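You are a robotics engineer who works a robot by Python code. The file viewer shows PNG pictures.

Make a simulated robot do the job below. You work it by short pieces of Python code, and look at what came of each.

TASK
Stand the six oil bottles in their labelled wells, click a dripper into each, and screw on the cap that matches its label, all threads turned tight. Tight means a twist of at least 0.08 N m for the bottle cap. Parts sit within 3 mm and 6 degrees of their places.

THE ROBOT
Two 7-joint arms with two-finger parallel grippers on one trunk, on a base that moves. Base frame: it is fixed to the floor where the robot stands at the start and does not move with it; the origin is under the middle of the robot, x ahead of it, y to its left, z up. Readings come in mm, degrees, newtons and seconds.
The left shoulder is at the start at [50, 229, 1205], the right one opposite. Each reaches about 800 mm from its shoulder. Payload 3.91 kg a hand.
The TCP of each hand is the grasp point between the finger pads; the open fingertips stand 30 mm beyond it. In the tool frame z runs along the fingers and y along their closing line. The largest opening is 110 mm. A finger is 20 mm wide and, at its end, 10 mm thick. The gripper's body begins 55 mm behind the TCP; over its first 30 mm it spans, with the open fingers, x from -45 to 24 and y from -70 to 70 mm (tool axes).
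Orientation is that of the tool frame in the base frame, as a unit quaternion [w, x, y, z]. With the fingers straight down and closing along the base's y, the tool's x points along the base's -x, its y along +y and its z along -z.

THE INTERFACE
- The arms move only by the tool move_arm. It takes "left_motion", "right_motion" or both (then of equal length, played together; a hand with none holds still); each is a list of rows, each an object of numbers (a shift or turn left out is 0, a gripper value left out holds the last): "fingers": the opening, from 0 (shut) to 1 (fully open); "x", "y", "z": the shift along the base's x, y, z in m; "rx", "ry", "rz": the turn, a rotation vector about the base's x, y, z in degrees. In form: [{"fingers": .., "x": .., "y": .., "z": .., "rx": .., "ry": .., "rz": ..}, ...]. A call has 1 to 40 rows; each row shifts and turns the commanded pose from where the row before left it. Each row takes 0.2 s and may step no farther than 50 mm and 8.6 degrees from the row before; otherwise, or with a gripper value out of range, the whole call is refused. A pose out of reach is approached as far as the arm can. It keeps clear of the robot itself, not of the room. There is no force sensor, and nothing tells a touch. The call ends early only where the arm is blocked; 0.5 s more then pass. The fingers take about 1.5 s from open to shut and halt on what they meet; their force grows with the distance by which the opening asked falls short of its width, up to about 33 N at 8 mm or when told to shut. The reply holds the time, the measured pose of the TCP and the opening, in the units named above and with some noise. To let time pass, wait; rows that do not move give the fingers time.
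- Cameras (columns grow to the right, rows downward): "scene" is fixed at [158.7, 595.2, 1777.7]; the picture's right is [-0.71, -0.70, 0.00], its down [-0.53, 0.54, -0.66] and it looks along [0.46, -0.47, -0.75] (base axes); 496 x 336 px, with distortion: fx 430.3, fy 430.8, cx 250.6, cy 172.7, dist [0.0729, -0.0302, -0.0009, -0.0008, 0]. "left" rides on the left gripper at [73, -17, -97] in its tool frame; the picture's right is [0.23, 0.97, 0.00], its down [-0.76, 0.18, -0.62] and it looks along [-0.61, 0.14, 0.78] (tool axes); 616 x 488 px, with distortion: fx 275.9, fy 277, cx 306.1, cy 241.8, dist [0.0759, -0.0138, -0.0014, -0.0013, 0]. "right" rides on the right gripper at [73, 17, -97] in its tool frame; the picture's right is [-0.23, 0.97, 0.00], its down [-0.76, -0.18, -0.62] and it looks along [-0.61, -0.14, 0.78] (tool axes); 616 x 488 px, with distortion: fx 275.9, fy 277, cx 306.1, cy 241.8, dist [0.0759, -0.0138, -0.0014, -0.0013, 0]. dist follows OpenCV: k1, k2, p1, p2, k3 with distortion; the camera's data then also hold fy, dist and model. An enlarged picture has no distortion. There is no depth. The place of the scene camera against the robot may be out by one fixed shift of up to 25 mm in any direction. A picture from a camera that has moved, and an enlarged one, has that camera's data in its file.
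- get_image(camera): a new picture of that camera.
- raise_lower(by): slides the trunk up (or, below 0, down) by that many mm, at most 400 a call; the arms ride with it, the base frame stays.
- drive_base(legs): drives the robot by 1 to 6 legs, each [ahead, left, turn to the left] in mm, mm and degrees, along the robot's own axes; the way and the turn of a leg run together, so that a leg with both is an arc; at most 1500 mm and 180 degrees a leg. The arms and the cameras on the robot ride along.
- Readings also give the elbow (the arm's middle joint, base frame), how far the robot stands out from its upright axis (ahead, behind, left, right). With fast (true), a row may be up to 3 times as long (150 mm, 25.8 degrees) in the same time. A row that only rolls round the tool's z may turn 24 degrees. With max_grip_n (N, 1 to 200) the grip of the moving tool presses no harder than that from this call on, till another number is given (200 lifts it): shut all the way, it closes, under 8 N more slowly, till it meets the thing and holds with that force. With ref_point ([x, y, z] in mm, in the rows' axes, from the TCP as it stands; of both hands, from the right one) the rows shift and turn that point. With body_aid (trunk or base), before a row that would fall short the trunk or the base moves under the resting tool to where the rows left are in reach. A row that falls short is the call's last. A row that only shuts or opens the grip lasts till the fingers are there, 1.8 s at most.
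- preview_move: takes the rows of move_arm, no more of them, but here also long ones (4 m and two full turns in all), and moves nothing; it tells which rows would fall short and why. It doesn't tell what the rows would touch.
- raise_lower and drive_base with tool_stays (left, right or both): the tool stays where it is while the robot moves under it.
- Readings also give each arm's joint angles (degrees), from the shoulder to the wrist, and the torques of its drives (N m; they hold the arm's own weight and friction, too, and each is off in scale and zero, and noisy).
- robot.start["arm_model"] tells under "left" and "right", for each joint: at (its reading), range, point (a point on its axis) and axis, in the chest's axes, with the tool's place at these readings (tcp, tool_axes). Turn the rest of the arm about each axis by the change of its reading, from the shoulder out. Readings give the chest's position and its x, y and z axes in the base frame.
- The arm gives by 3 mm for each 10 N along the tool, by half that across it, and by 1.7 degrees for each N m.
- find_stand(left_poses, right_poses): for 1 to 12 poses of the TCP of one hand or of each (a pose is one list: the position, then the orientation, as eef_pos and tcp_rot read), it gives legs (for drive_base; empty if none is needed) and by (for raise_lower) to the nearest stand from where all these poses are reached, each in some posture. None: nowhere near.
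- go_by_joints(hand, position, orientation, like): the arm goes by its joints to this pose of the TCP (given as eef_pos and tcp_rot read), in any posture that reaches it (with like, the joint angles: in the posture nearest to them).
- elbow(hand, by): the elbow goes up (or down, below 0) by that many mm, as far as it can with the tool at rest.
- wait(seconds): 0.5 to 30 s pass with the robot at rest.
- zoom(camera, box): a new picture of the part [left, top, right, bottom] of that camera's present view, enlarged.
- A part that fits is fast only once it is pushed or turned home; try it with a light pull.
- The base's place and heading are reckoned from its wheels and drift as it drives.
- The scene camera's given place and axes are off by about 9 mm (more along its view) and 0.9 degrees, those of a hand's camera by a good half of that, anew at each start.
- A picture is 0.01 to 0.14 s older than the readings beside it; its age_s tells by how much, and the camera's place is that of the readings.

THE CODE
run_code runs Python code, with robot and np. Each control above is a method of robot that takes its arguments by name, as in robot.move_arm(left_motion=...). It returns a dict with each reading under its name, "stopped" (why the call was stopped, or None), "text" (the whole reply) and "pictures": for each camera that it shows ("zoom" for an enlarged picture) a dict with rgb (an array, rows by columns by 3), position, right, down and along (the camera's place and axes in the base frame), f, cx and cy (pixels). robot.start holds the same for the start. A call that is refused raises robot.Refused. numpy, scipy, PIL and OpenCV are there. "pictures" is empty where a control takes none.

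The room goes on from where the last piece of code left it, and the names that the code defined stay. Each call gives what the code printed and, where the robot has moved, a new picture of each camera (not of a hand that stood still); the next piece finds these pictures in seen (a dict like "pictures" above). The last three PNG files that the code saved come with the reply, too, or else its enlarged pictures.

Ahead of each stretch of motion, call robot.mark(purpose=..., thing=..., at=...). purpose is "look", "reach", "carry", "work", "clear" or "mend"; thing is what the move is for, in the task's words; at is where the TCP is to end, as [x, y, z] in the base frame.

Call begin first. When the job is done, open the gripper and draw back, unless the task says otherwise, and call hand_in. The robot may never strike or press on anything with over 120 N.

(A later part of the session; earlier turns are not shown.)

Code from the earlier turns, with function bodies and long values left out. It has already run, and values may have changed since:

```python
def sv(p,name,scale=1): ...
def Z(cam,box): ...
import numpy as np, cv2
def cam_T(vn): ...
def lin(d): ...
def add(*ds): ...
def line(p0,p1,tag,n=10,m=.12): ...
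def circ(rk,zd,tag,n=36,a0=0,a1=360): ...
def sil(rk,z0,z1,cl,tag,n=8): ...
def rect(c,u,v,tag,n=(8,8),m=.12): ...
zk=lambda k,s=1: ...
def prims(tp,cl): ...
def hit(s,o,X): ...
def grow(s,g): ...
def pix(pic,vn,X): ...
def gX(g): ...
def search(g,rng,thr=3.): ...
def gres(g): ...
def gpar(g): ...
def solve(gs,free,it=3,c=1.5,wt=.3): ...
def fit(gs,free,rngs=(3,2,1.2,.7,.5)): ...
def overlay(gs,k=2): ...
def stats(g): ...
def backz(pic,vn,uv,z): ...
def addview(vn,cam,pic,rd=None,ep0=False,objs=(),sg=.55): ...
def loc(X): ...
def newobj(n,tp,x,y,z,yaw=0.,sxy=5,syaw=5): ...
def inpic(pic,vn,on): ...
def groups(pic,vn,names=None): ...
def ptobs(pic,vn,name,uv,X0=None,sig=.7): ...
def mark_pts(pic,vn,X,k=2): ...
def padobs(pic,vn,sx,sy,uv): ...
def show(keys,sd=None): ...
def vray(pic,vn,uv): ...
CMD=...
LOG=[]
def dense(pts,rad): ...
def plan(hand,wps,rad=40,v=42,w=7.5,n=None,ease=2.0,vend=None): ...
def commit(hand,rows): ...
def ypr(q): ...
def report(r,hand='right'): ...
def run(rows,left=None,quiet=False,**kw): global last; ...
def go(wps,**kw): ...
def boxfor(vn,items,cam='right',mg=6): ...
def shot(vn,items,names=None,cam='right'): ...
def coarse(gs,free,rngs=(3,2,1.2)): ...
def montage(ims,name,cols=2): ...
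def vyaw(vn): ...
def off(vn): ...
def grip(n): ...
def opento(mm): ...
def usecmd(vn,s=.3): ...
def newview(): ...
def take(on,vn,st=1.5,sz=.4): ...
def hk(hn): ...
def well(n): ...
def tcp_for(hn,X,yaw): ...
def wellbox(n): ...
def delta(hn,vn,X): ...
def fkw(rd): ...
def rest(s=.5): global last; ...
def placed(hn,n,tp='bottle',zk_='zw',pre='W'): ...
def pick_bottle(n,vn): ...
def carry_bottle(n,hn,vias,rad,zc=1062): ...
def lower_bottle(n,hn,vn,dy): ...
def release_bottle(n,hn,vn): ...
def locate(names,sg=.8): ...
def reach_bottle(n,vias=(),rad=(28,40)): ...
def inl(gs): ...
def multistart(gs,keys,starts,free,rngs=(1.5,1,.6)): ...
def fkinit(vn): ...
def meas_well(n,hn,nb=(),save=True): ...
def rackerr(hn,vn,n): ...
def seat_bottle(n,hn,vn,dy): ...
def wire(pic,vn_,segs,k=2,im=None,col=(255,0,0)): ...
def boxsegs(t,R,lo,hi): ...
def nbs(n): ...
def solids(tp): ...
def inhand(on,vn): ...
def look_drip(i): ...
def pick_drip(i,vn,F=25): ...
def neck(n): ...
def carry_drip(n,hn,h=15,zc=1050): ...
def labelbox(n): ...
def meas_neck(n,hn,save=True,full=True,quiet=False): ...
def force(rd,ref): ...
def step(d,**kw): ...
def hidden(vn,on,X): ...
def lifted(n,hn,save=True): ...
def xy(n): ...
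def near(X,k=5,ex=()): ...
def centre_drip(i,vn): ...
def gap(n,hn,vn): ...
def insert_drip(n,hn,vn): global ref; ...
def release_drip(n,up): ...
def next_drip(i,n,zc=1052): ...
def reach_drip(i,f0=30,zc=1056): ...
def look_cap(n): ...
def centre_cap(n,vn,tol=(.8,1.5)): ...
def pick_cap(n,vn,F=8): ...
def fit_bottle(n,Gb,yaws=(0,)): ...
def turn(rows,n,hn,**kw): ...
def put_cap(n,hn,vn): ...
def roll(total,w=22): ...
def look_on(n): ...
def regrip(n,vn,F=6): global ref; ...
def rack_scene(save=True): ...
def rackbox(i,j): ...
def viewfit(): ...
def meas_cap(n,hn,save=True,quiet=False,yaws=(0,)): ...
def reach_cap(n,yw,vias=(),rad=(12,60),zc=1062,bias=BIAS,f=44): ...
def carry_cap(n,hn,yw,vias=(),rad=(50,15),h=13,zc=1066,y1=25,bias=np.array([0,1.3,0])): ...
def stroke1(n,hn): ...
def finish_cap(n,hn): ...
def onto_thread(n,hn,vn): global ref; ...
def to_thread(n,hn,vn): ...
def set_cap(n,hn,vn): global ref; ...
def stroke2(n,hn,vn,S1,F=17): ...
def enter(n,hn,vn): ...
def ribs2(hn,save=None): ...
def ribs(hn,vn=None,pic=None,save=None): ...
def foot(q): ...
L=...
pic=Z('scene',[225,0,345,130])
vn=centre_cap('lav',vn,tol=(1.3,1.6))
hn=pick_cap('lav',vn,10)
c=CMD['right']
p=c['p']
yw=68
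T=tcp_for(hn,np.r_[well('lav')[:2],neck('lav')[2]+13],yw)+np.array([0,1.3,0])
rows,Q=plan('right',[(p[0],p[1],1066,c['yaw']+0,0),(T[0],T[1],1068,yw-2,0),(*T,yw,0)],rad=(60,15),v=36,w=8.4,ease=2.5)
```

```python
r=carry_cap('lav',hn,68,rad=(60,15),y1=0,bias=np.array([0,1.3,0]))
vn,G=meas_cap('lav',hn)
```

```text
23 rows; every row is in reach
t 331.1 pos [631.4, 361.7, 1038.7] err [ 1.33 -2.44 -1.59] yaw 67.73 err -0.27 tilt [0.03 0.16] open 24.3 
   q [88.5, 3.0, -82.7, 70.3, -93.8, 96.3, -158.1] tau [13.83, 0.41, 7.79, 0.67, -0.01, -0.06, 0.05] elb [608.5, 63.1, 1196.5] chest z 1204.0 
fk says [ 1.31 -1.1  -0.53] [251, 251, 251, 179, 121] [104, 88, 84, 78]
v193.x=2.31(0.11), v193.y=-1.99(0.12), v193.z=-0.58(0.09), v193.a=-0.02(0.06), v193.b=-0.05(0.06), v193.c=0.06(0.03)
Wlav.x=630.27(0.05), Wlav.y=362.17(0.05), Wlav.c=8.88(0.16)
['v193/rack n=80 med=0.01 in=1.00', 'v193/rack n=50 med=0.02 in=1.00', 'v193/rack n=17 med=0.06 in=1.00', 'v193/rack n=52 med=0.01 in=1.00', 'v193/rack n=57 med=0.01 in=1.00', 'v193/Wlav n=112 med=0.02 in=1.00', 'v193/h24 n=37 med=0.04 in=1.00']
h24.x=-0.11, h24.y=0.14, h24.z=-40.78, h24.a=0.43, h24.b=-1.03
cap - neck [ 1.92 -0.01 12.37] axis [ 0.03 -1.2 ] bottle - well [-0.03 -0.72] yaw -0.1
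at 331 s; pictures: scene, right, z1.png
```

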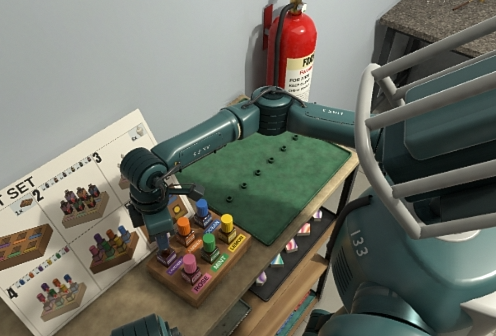

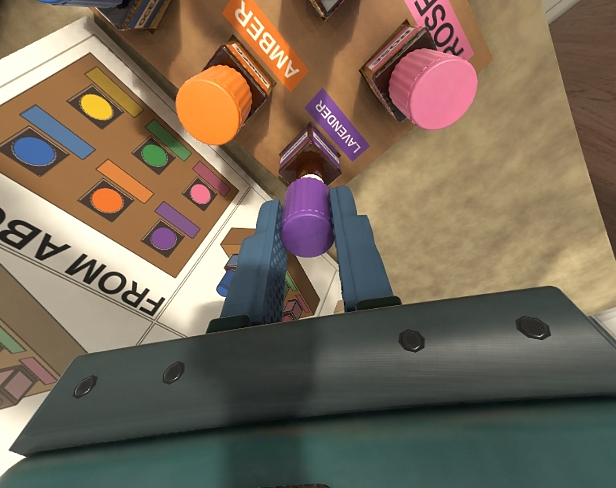

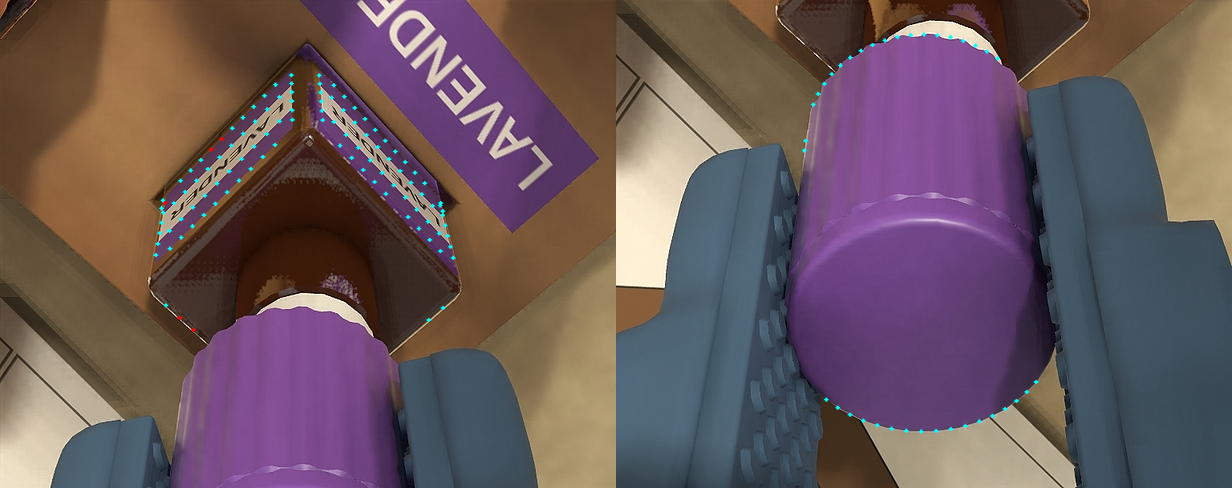

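```python
vn=set_cap('lav',hn,vn)
```

```text
h24.x=-0.06, h24.y=0.08, h24.z=-40.79, h24.a=0.27, h24.b=-1.20
cap - neck [-0.36  0.08  9.34] axis [-0.12 -1.3 ] bottle - well [-0.04 -0.71] yaw -0.1
F [-0.42 -0.29  3.38]
h24.x=-0.06, h24.y=0.07, h24.z=-40.79, h24.a=0.24, h24.b=-1.18
cap - neck [-0.71 -1.06  1.76] axis [-0.11 -1.37] bottle - well [ 0.02 -0.71] yaw -0.1
Traceback (most recent call last):
  File "code112", line 1, in <module>
    vn=set_cap('lav',hn,vn)
  File "code96", line 11, in set_cap
    vn,G=meas_cap(n,hn,quiet=True); assert F[2]<3
                                           ^^^^^^
AssertionError
at 332 s; pictures: scene, right, z1.png
```

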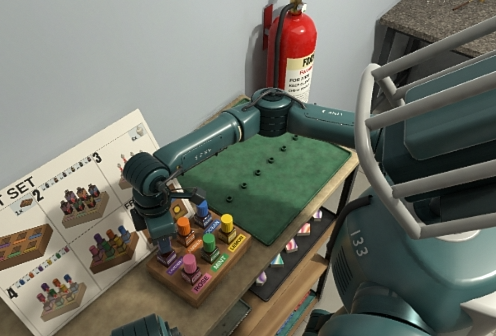

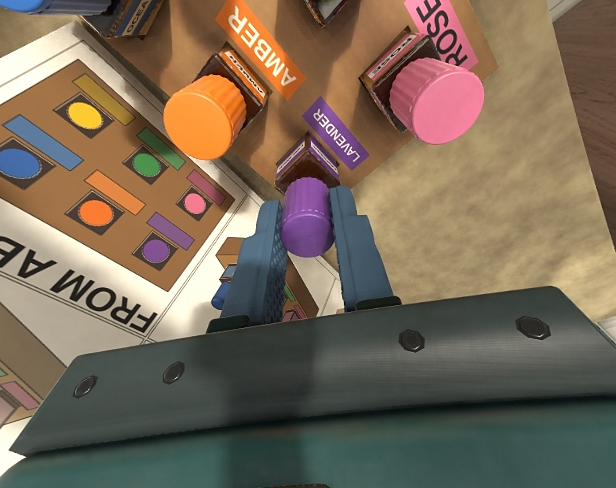

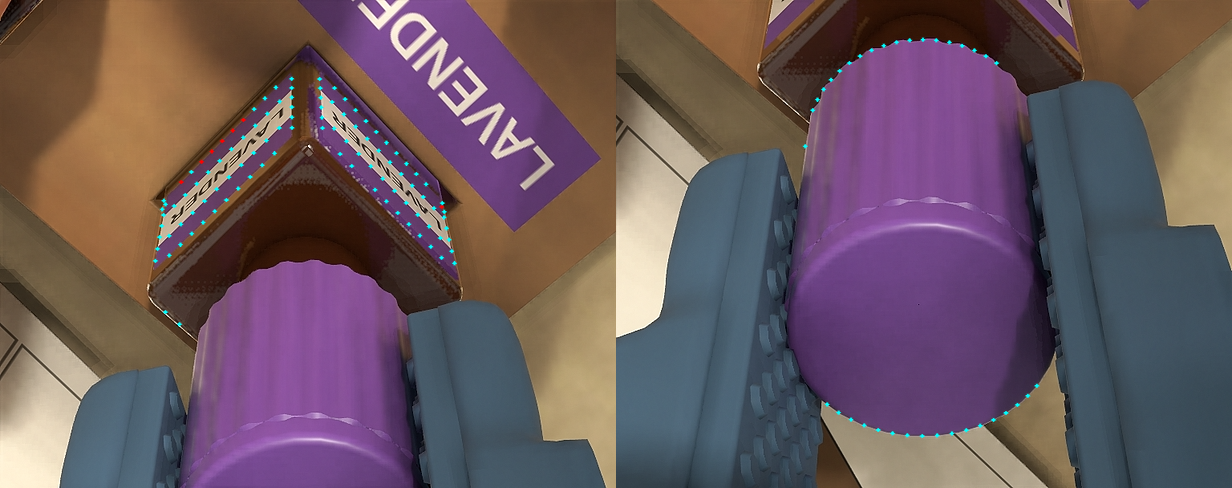

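```python
ref=last
vn=enter('lav',hn,vn)
```

```text
step [-1.26  0.   -1.5 ] F [ 0.33 -0.07 -1.71]
h24.x=-0.06, h24.y=0.07, h24.z=-40.79, h24.a=0.25, h24.b=-1.19
cap - neck [-1.28 -1.01 -0.56] axis [-0.1  -1.28] bottle - well [-0.65 -0.78] yaw 0.0
at 333 s; pictures: scene, z1.png
```

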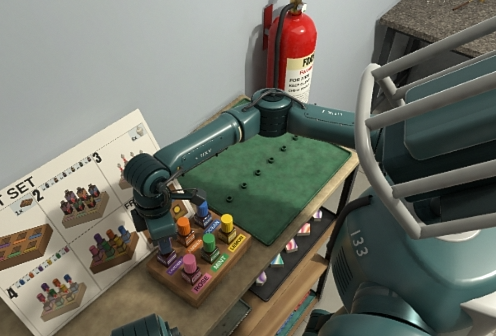

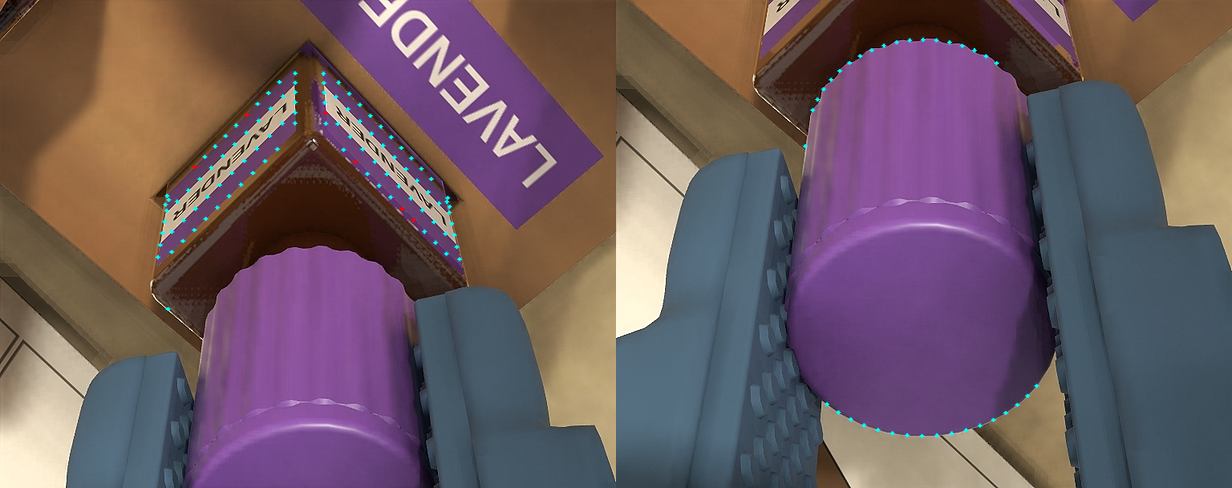

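```python
step([1.1,.9,-1.0],quiet=True); print(force(last,ref)); vn,G=meas_cap('lav',hn,quiet=True)
```

```text
[ 0.49 -0.48 -2.93]
h24.x=-0.06, h24.y=0.07, h24.z=-40.79, h24.a=0.26, h24.b=-1.19
cap - neck [-1.16  0.51 -0.8 ] axis [-0.11 -1.28] bottle - well [-0.2 -0.3] yaw 0.0
at 333 s; pictures: scene, z1.png
```

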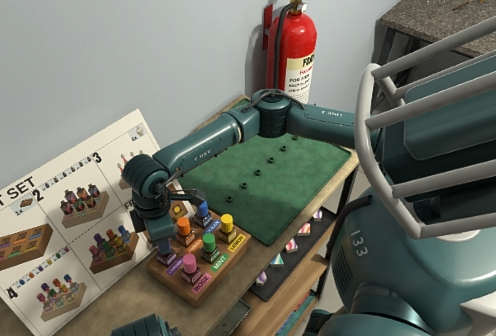

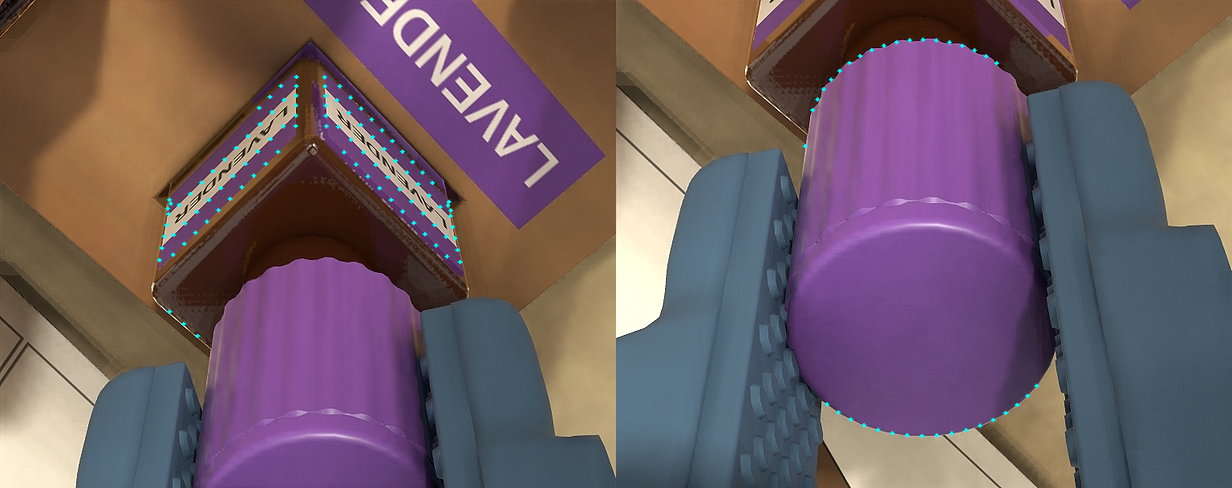

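```python
step([.8,-.2,-2.5],quiet=True); print(force(last,ref)); vn,G=meas_cap('lav',hn,quiet=True)
```

```text
[ 0.25 -0.71 -1.88]
h24.x=-0.06, h24.y=0.08, h24.z=-40.79, h24.a=0.26, h24.b=-1.19
cap - neck [ 0.29  0.7  -3.73] axis [-0.18 -1.28] bottle - well [-0.09 -0.72] yaw -0.1
at 334 s; pictures: scene, right, z1.png
```

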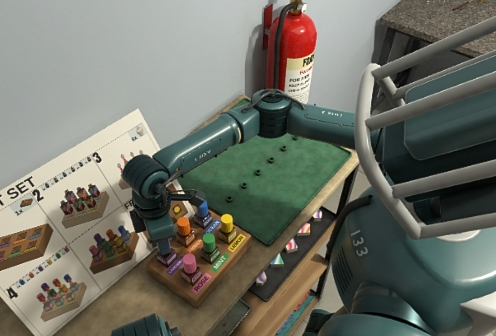

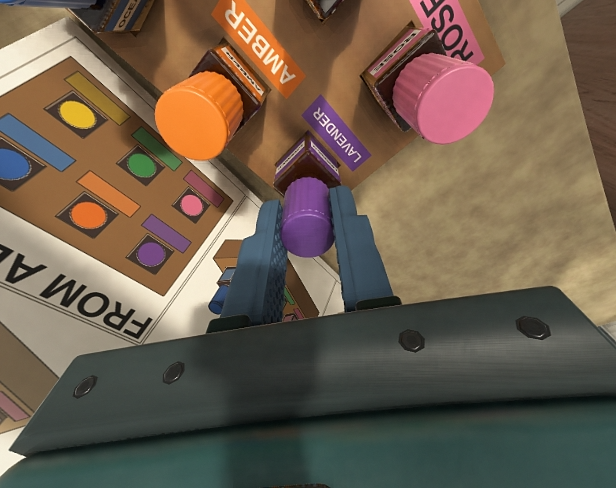

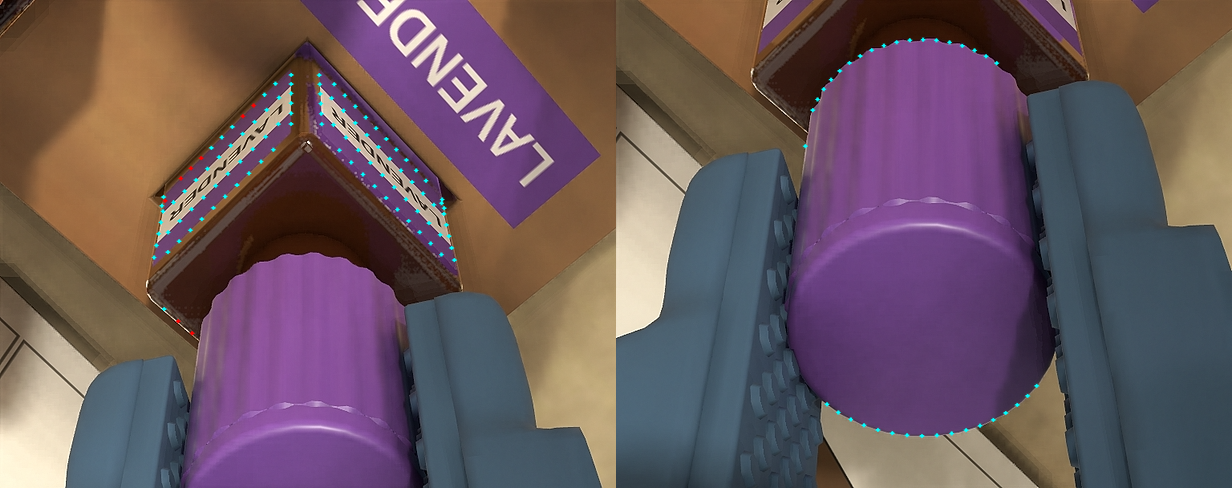

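```python
ref=last
vn=to_thread('lav',hn,vn)
```

```text
F [-0.26 -0.13  6.74]
h24.x=-0.17, h24.y=-0.06, h24.z=-40.78, h24.a=-0.01, h24.b=-1.03
cap - neck [-0.03 -0.08 -7.2 ] axis [-0.45 -1.08] bottle - well [-0.37 -0.45] yaw -0.5
Traceback (most recent call last):
  File "code116", line 2, in <module>
    vn=to_thread('lav',hn,vn)
  File "code92", line 6, in to_thread
    vn,G=meas_cap(n,hn,quiet=True); e=obj_T(hn,vn)[0]-neck(n); assert -8.9<e[2]<-7.2 and F[2]>2
                                                                      ^^^^^^^^^^^^^^^^^^^^^^^^^
AssertionError
at 335 s; pictures: scene, right, z1.png
```

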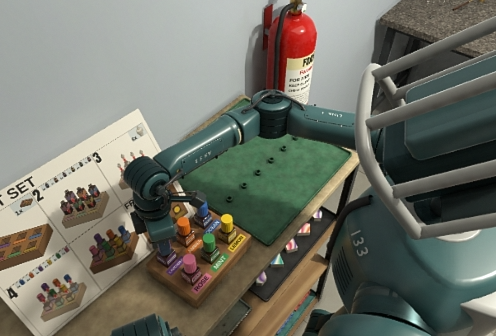

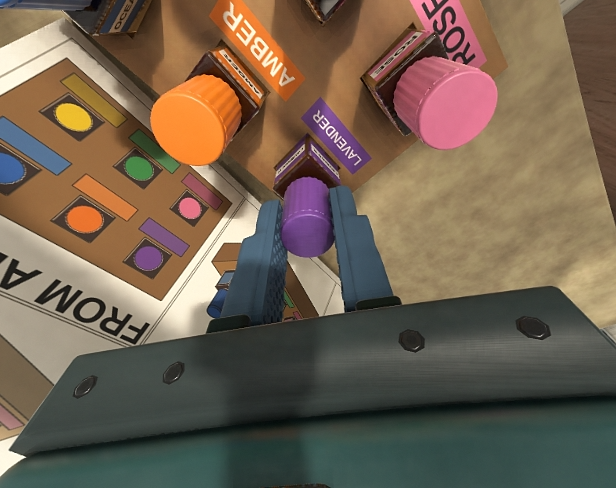

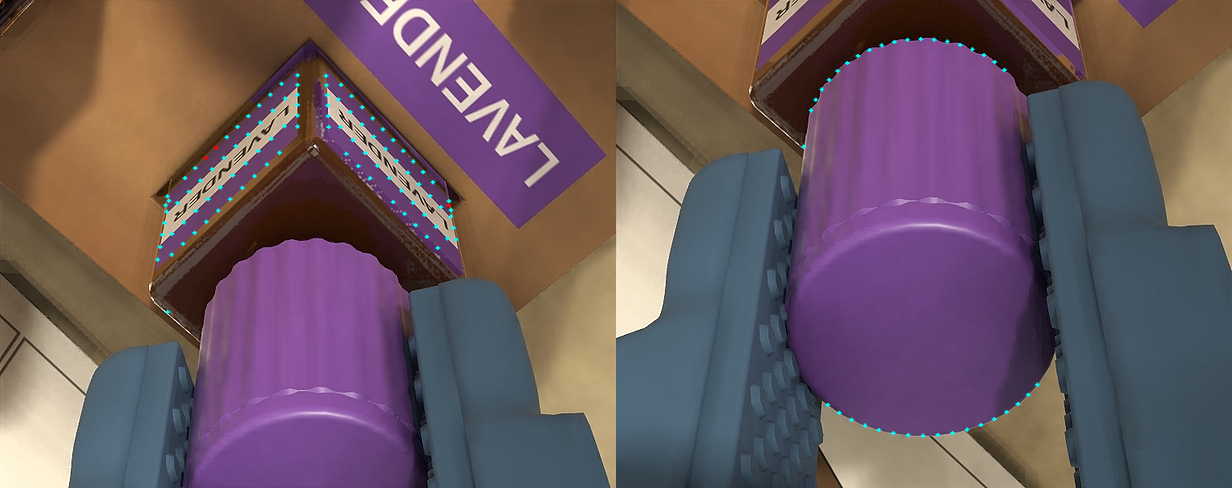

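```python
vn,S1=stroke1('lav',hn); print(S1)
```

```text
yaw -252 q7 160.2 tau7 0.03 F [-0.6   1.06  3.76] yaw err 0.14
h24.x=0.23, h24.y=-0.13, h24.z=-40.80, h24.a=-0.17, h24.b=-1.40
cap - neck [ 0.04 -0.4  -9.62] axis [ 0.14 -1.68] bottle - well [ 0.15 -0.33] yaw -3.2
ribs 12.7 -> 12.9
320
at 339 s; pictures: scene, right, z1.png
```

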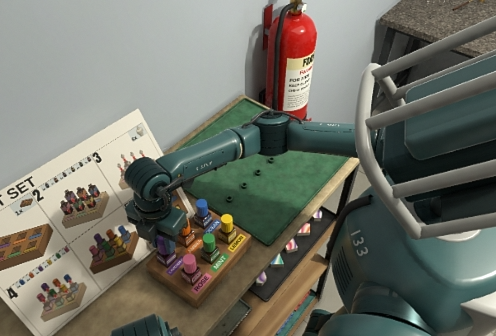

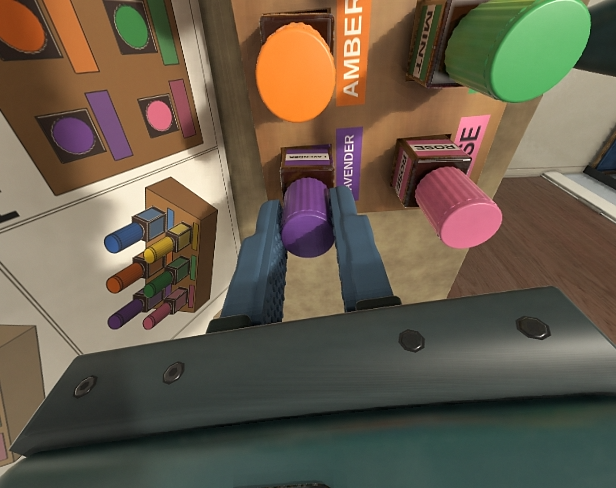

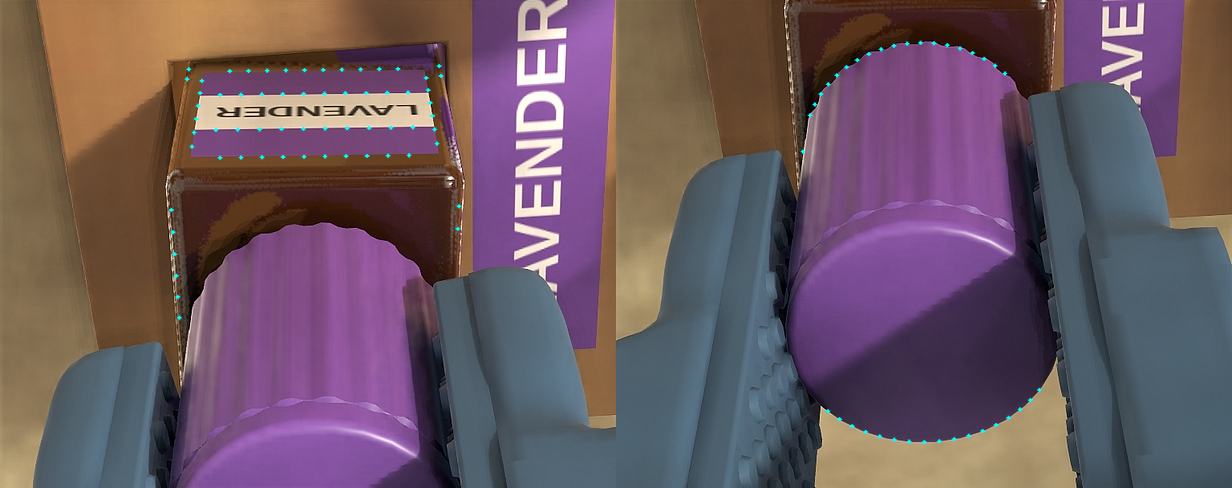

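```python
hn,ok=stroke2('lav',hn,vn,S1); print(hn,ok)
vn,G=meas_cap('lav',hn,quiet=True,yaws=(0,-3.5))
```

```text
bottle - well [-0.01  0.1 ] yaw -3.1
cap z - neck -10.44 in hand [  0.57   1.39 -40.1 ] v203/Klav n=72 med=0.04 in=0.99
bottle - well [-0.    0.11] yaw -3.0
cap z - neck -10.46 in hand [  0.04  -0.7  -40.24] v204/Klav n=72 med=0.04 in=1.00
open 24.6 ribs 4.8
q7 138.1 tau [13.11, -0.49, 7.02, 1.27, -0.41, -0.87, 0.18] slip mod 15: 2.4
q7 148.0 tau [14.7, -0.75, 7.55, 1.23, -0.24, -0.51, 0.04] slip 10.4 of 10
h25 True
h25.x=-0.36, h25.y=-0.10, h25.z=-40.23, h25.a=0.23, h25.b=0.15
cap - neck [ -0.03   0.29 -12.48] axis [0.21 0.42] bottle - well [0.12 0.27] yaw -3.6
at 348 s; pictures: scene, right, z2.png, z1.png
```

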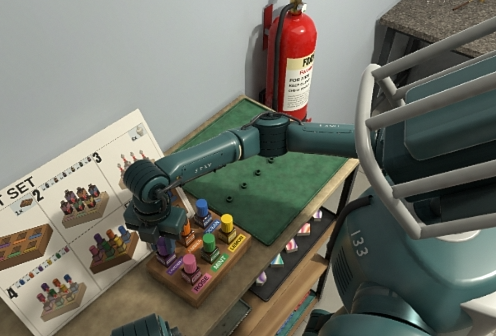

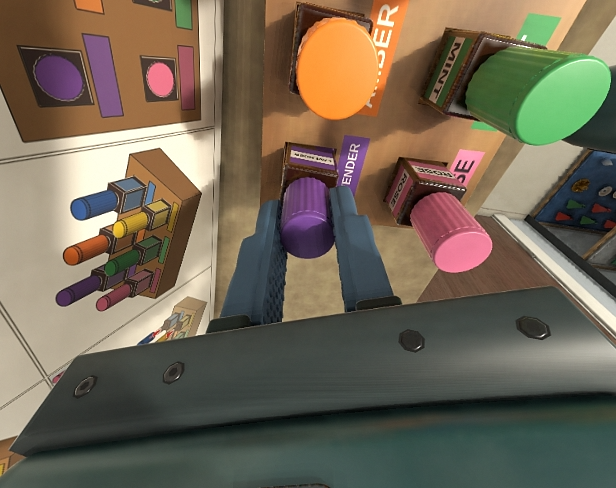

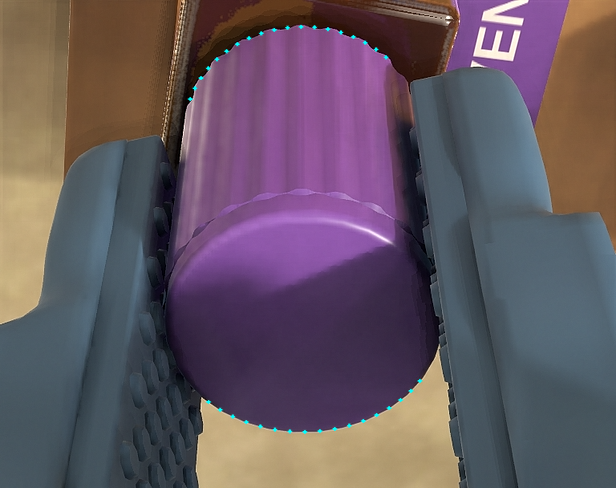

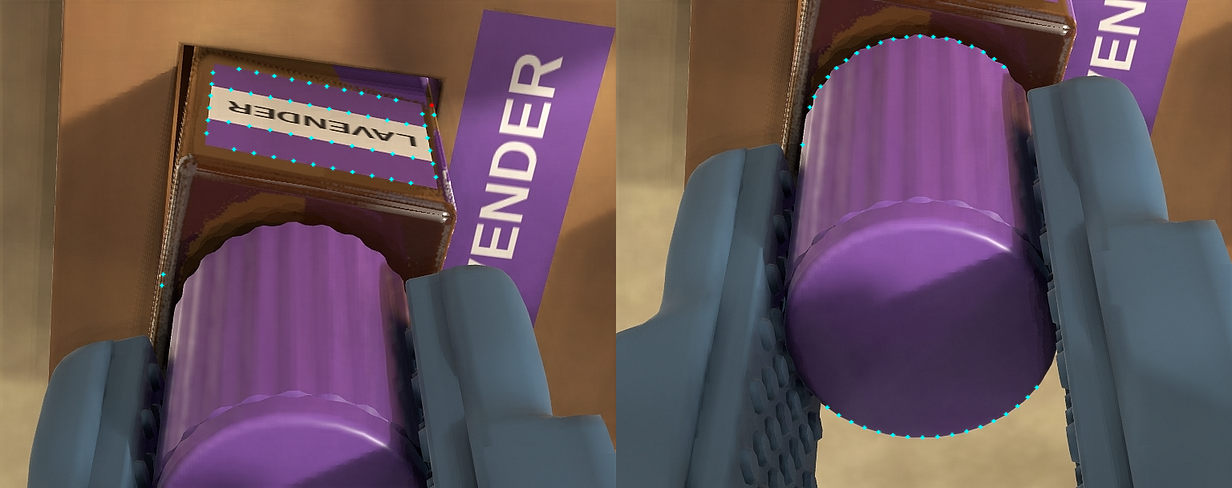

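```python
vn,G=finish_cap('lav',hn)
print(CMD['right'],last['right_joint angles'])
```

```text
tau7 open 0.04
[211, 46, 37, 25, 24, 21, 20] sc/rack n=254 med=0.13 in=0.86 rack moved by [-0.    0.02  0.03]
ribs 2.6 -> 2.7
h25.x=-0.85, h25.y=0.49, h25.z=-40.51, h25.a=-0.28, h25.b=-0.17
cap - neck [ -0.03   0.13 -12.44] axis [-0.02 -0.1 ] bottle - well [ 0.03 -0.12] yaw -3.3
bottle - well [ 0.03 -0.12] yaw -3.4
cap z - neck -12.33 in hand [ -0.96   0.54 -40.42] v213/Klav n=72 med=0.03 in=1.00
{'p': array([ 629.55,  365.98, 1016.52]), 'yaw': -240.00000000000003, 'f': 38.0} [77.6, 0.7, -70.9, 70.2, -108.4, 103.3, 148.0]
at 349 s; pictures: scene, right, z2.png, z1.png
```

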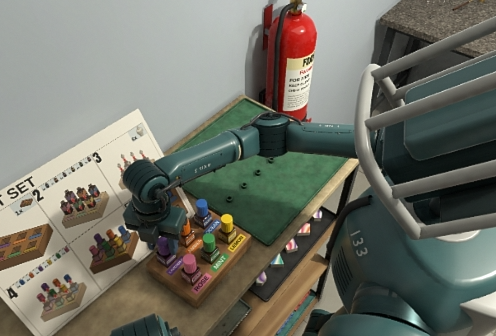

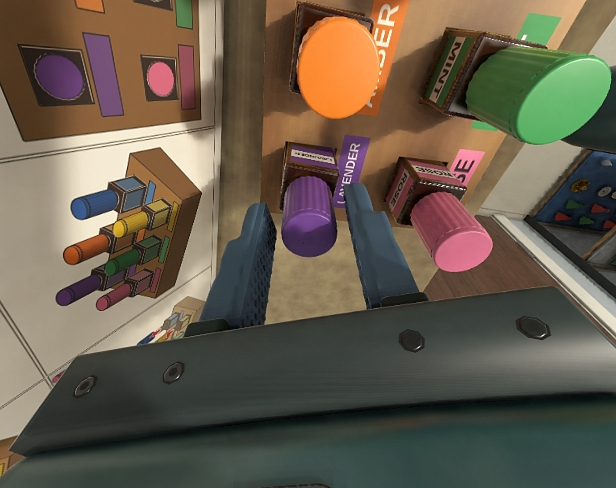

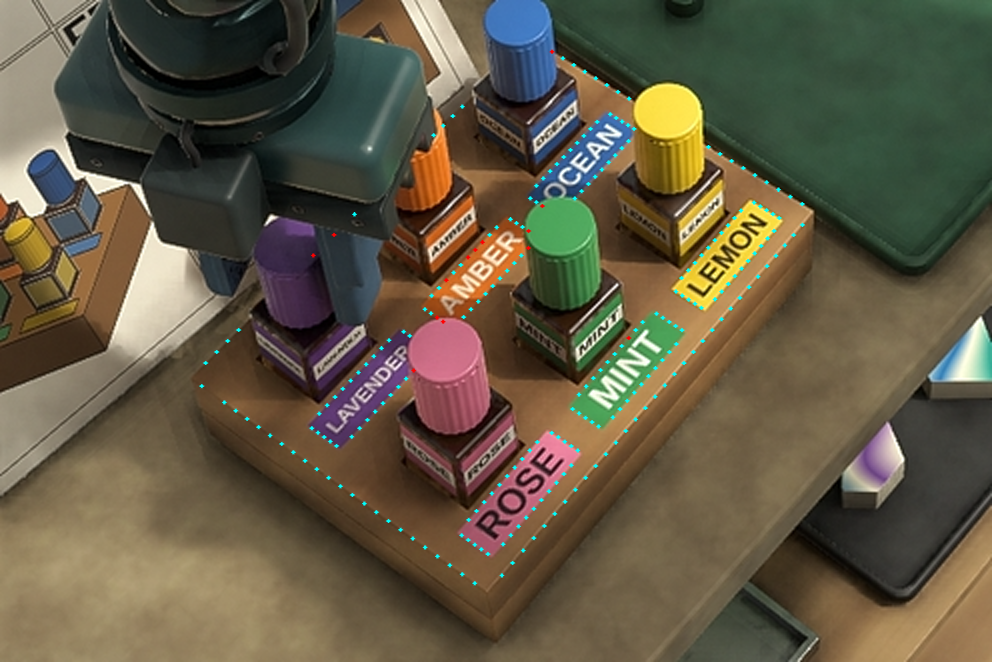

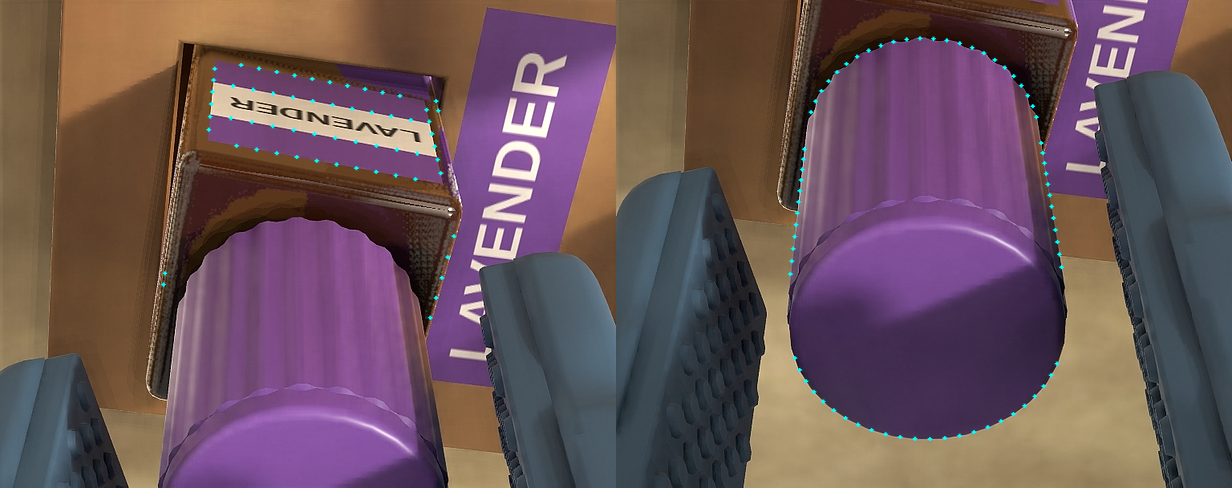

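```python
p=CMD['right']['p']
robot.mark(purpose='clear',thing='the finished rack of six capped bottles',at=[570.,150.,1120.])
rows,Q=plan('right',[(p[0],p[1],1078,-240,38),(570,150,1120,-205,110)],rad=20,v=36,w=8.4,ease=2.5)
t=robot.preview_move(right_motion=rows)['text']; print(len(rows),t); print(np.round(Q))
assert 'every row' in t
run(rows)
pic=Z('scene',[140,190,255,312]); sv(pic,'z1.png',2)
pic=Z('scene',[0,0,496,336]); sv(pic,'z2.png',2)
```

```text
11 every row is in reach
[[ 630.  366. 1017. -240.   38.]
 [ 630.  366. 1023. -240.   38.]
 [ 630.  366. 1043. -240.   38.]
 [ 628.  361. 1074. -239.   40.]
 [ 620.  332. 1085. -234.   49.]
 [ 611.  300. 1091. -229.   60.]
 [ 603.  268. 1097. -224.   71.]
 [ 594.  237. 1103. -219.   81.]
 [ 585.  205. 1109. -214.   92.]
 [ 577.  175. 1115. -209.  102.]
 [ 572.  156. 1119. -206.  108.]
 [ 570.  150. 1120. -205.  110.]]
t 351.2 pos [569.9, 146.6, 1119.2] err [-0.1 -3.4 -0.8] yaw 154.93 err -0.07 tilt [ 0.11 -0.02] open 108.1 
   q [97.7, 41.6, -78.0, 121.0, -76.1, 101.4, 129.3] tau [10.21, 0.04, 7.27, -0.97, 0.05, 0.13, 0.04] elb [622.7, -141.1, 1245.5] chest z 1206.2
at 351 s; pictures: scene, right, z1.png, z2.png
```

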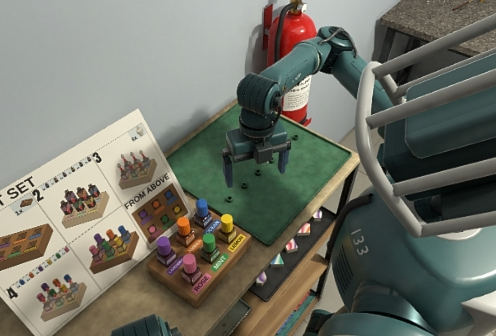

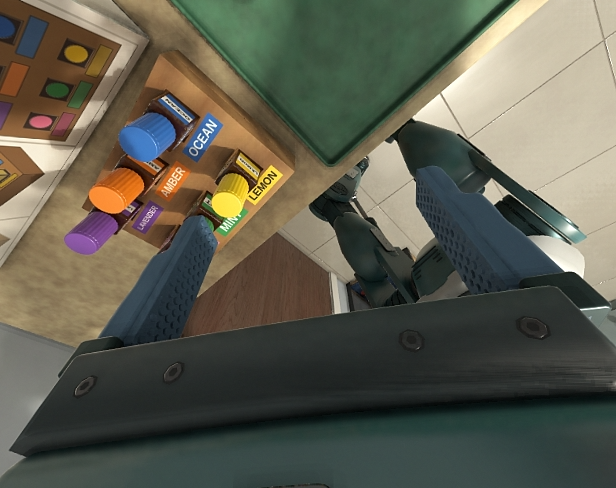

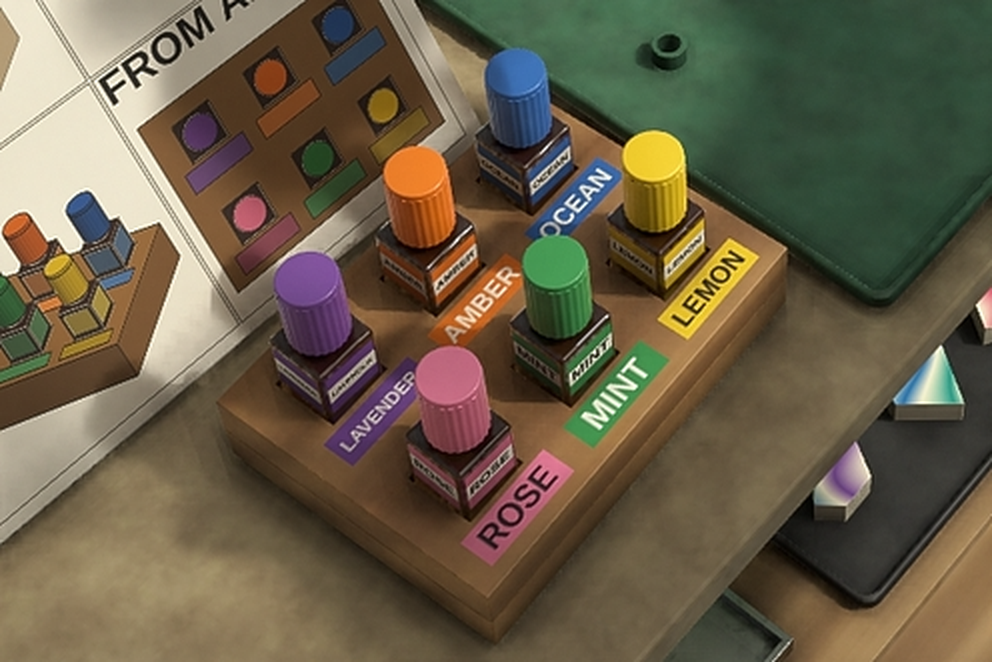

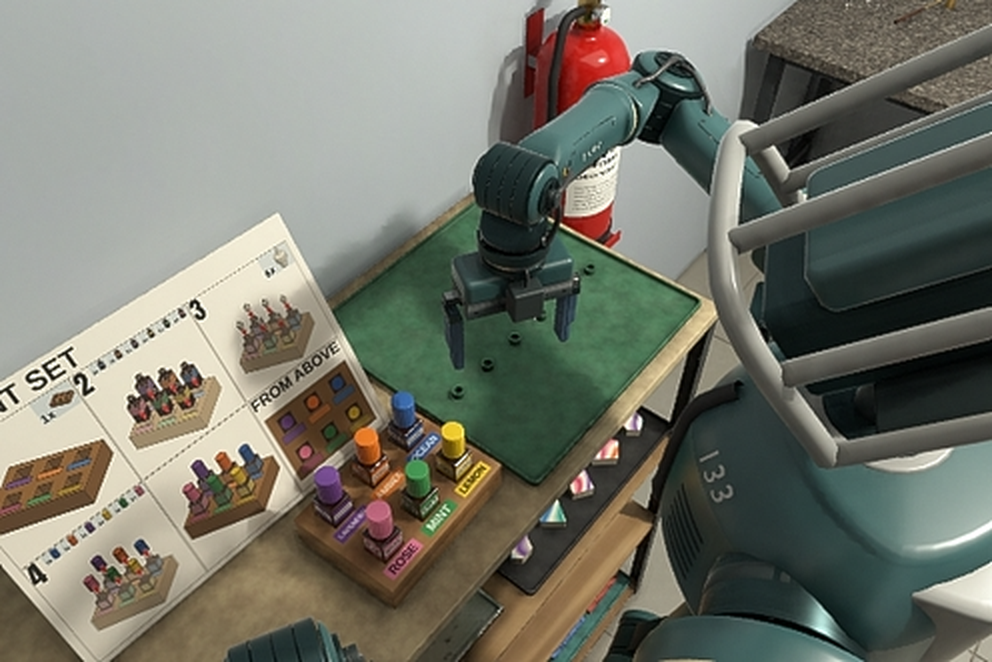

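Request:
hand_in()

```text
Handed in.
```

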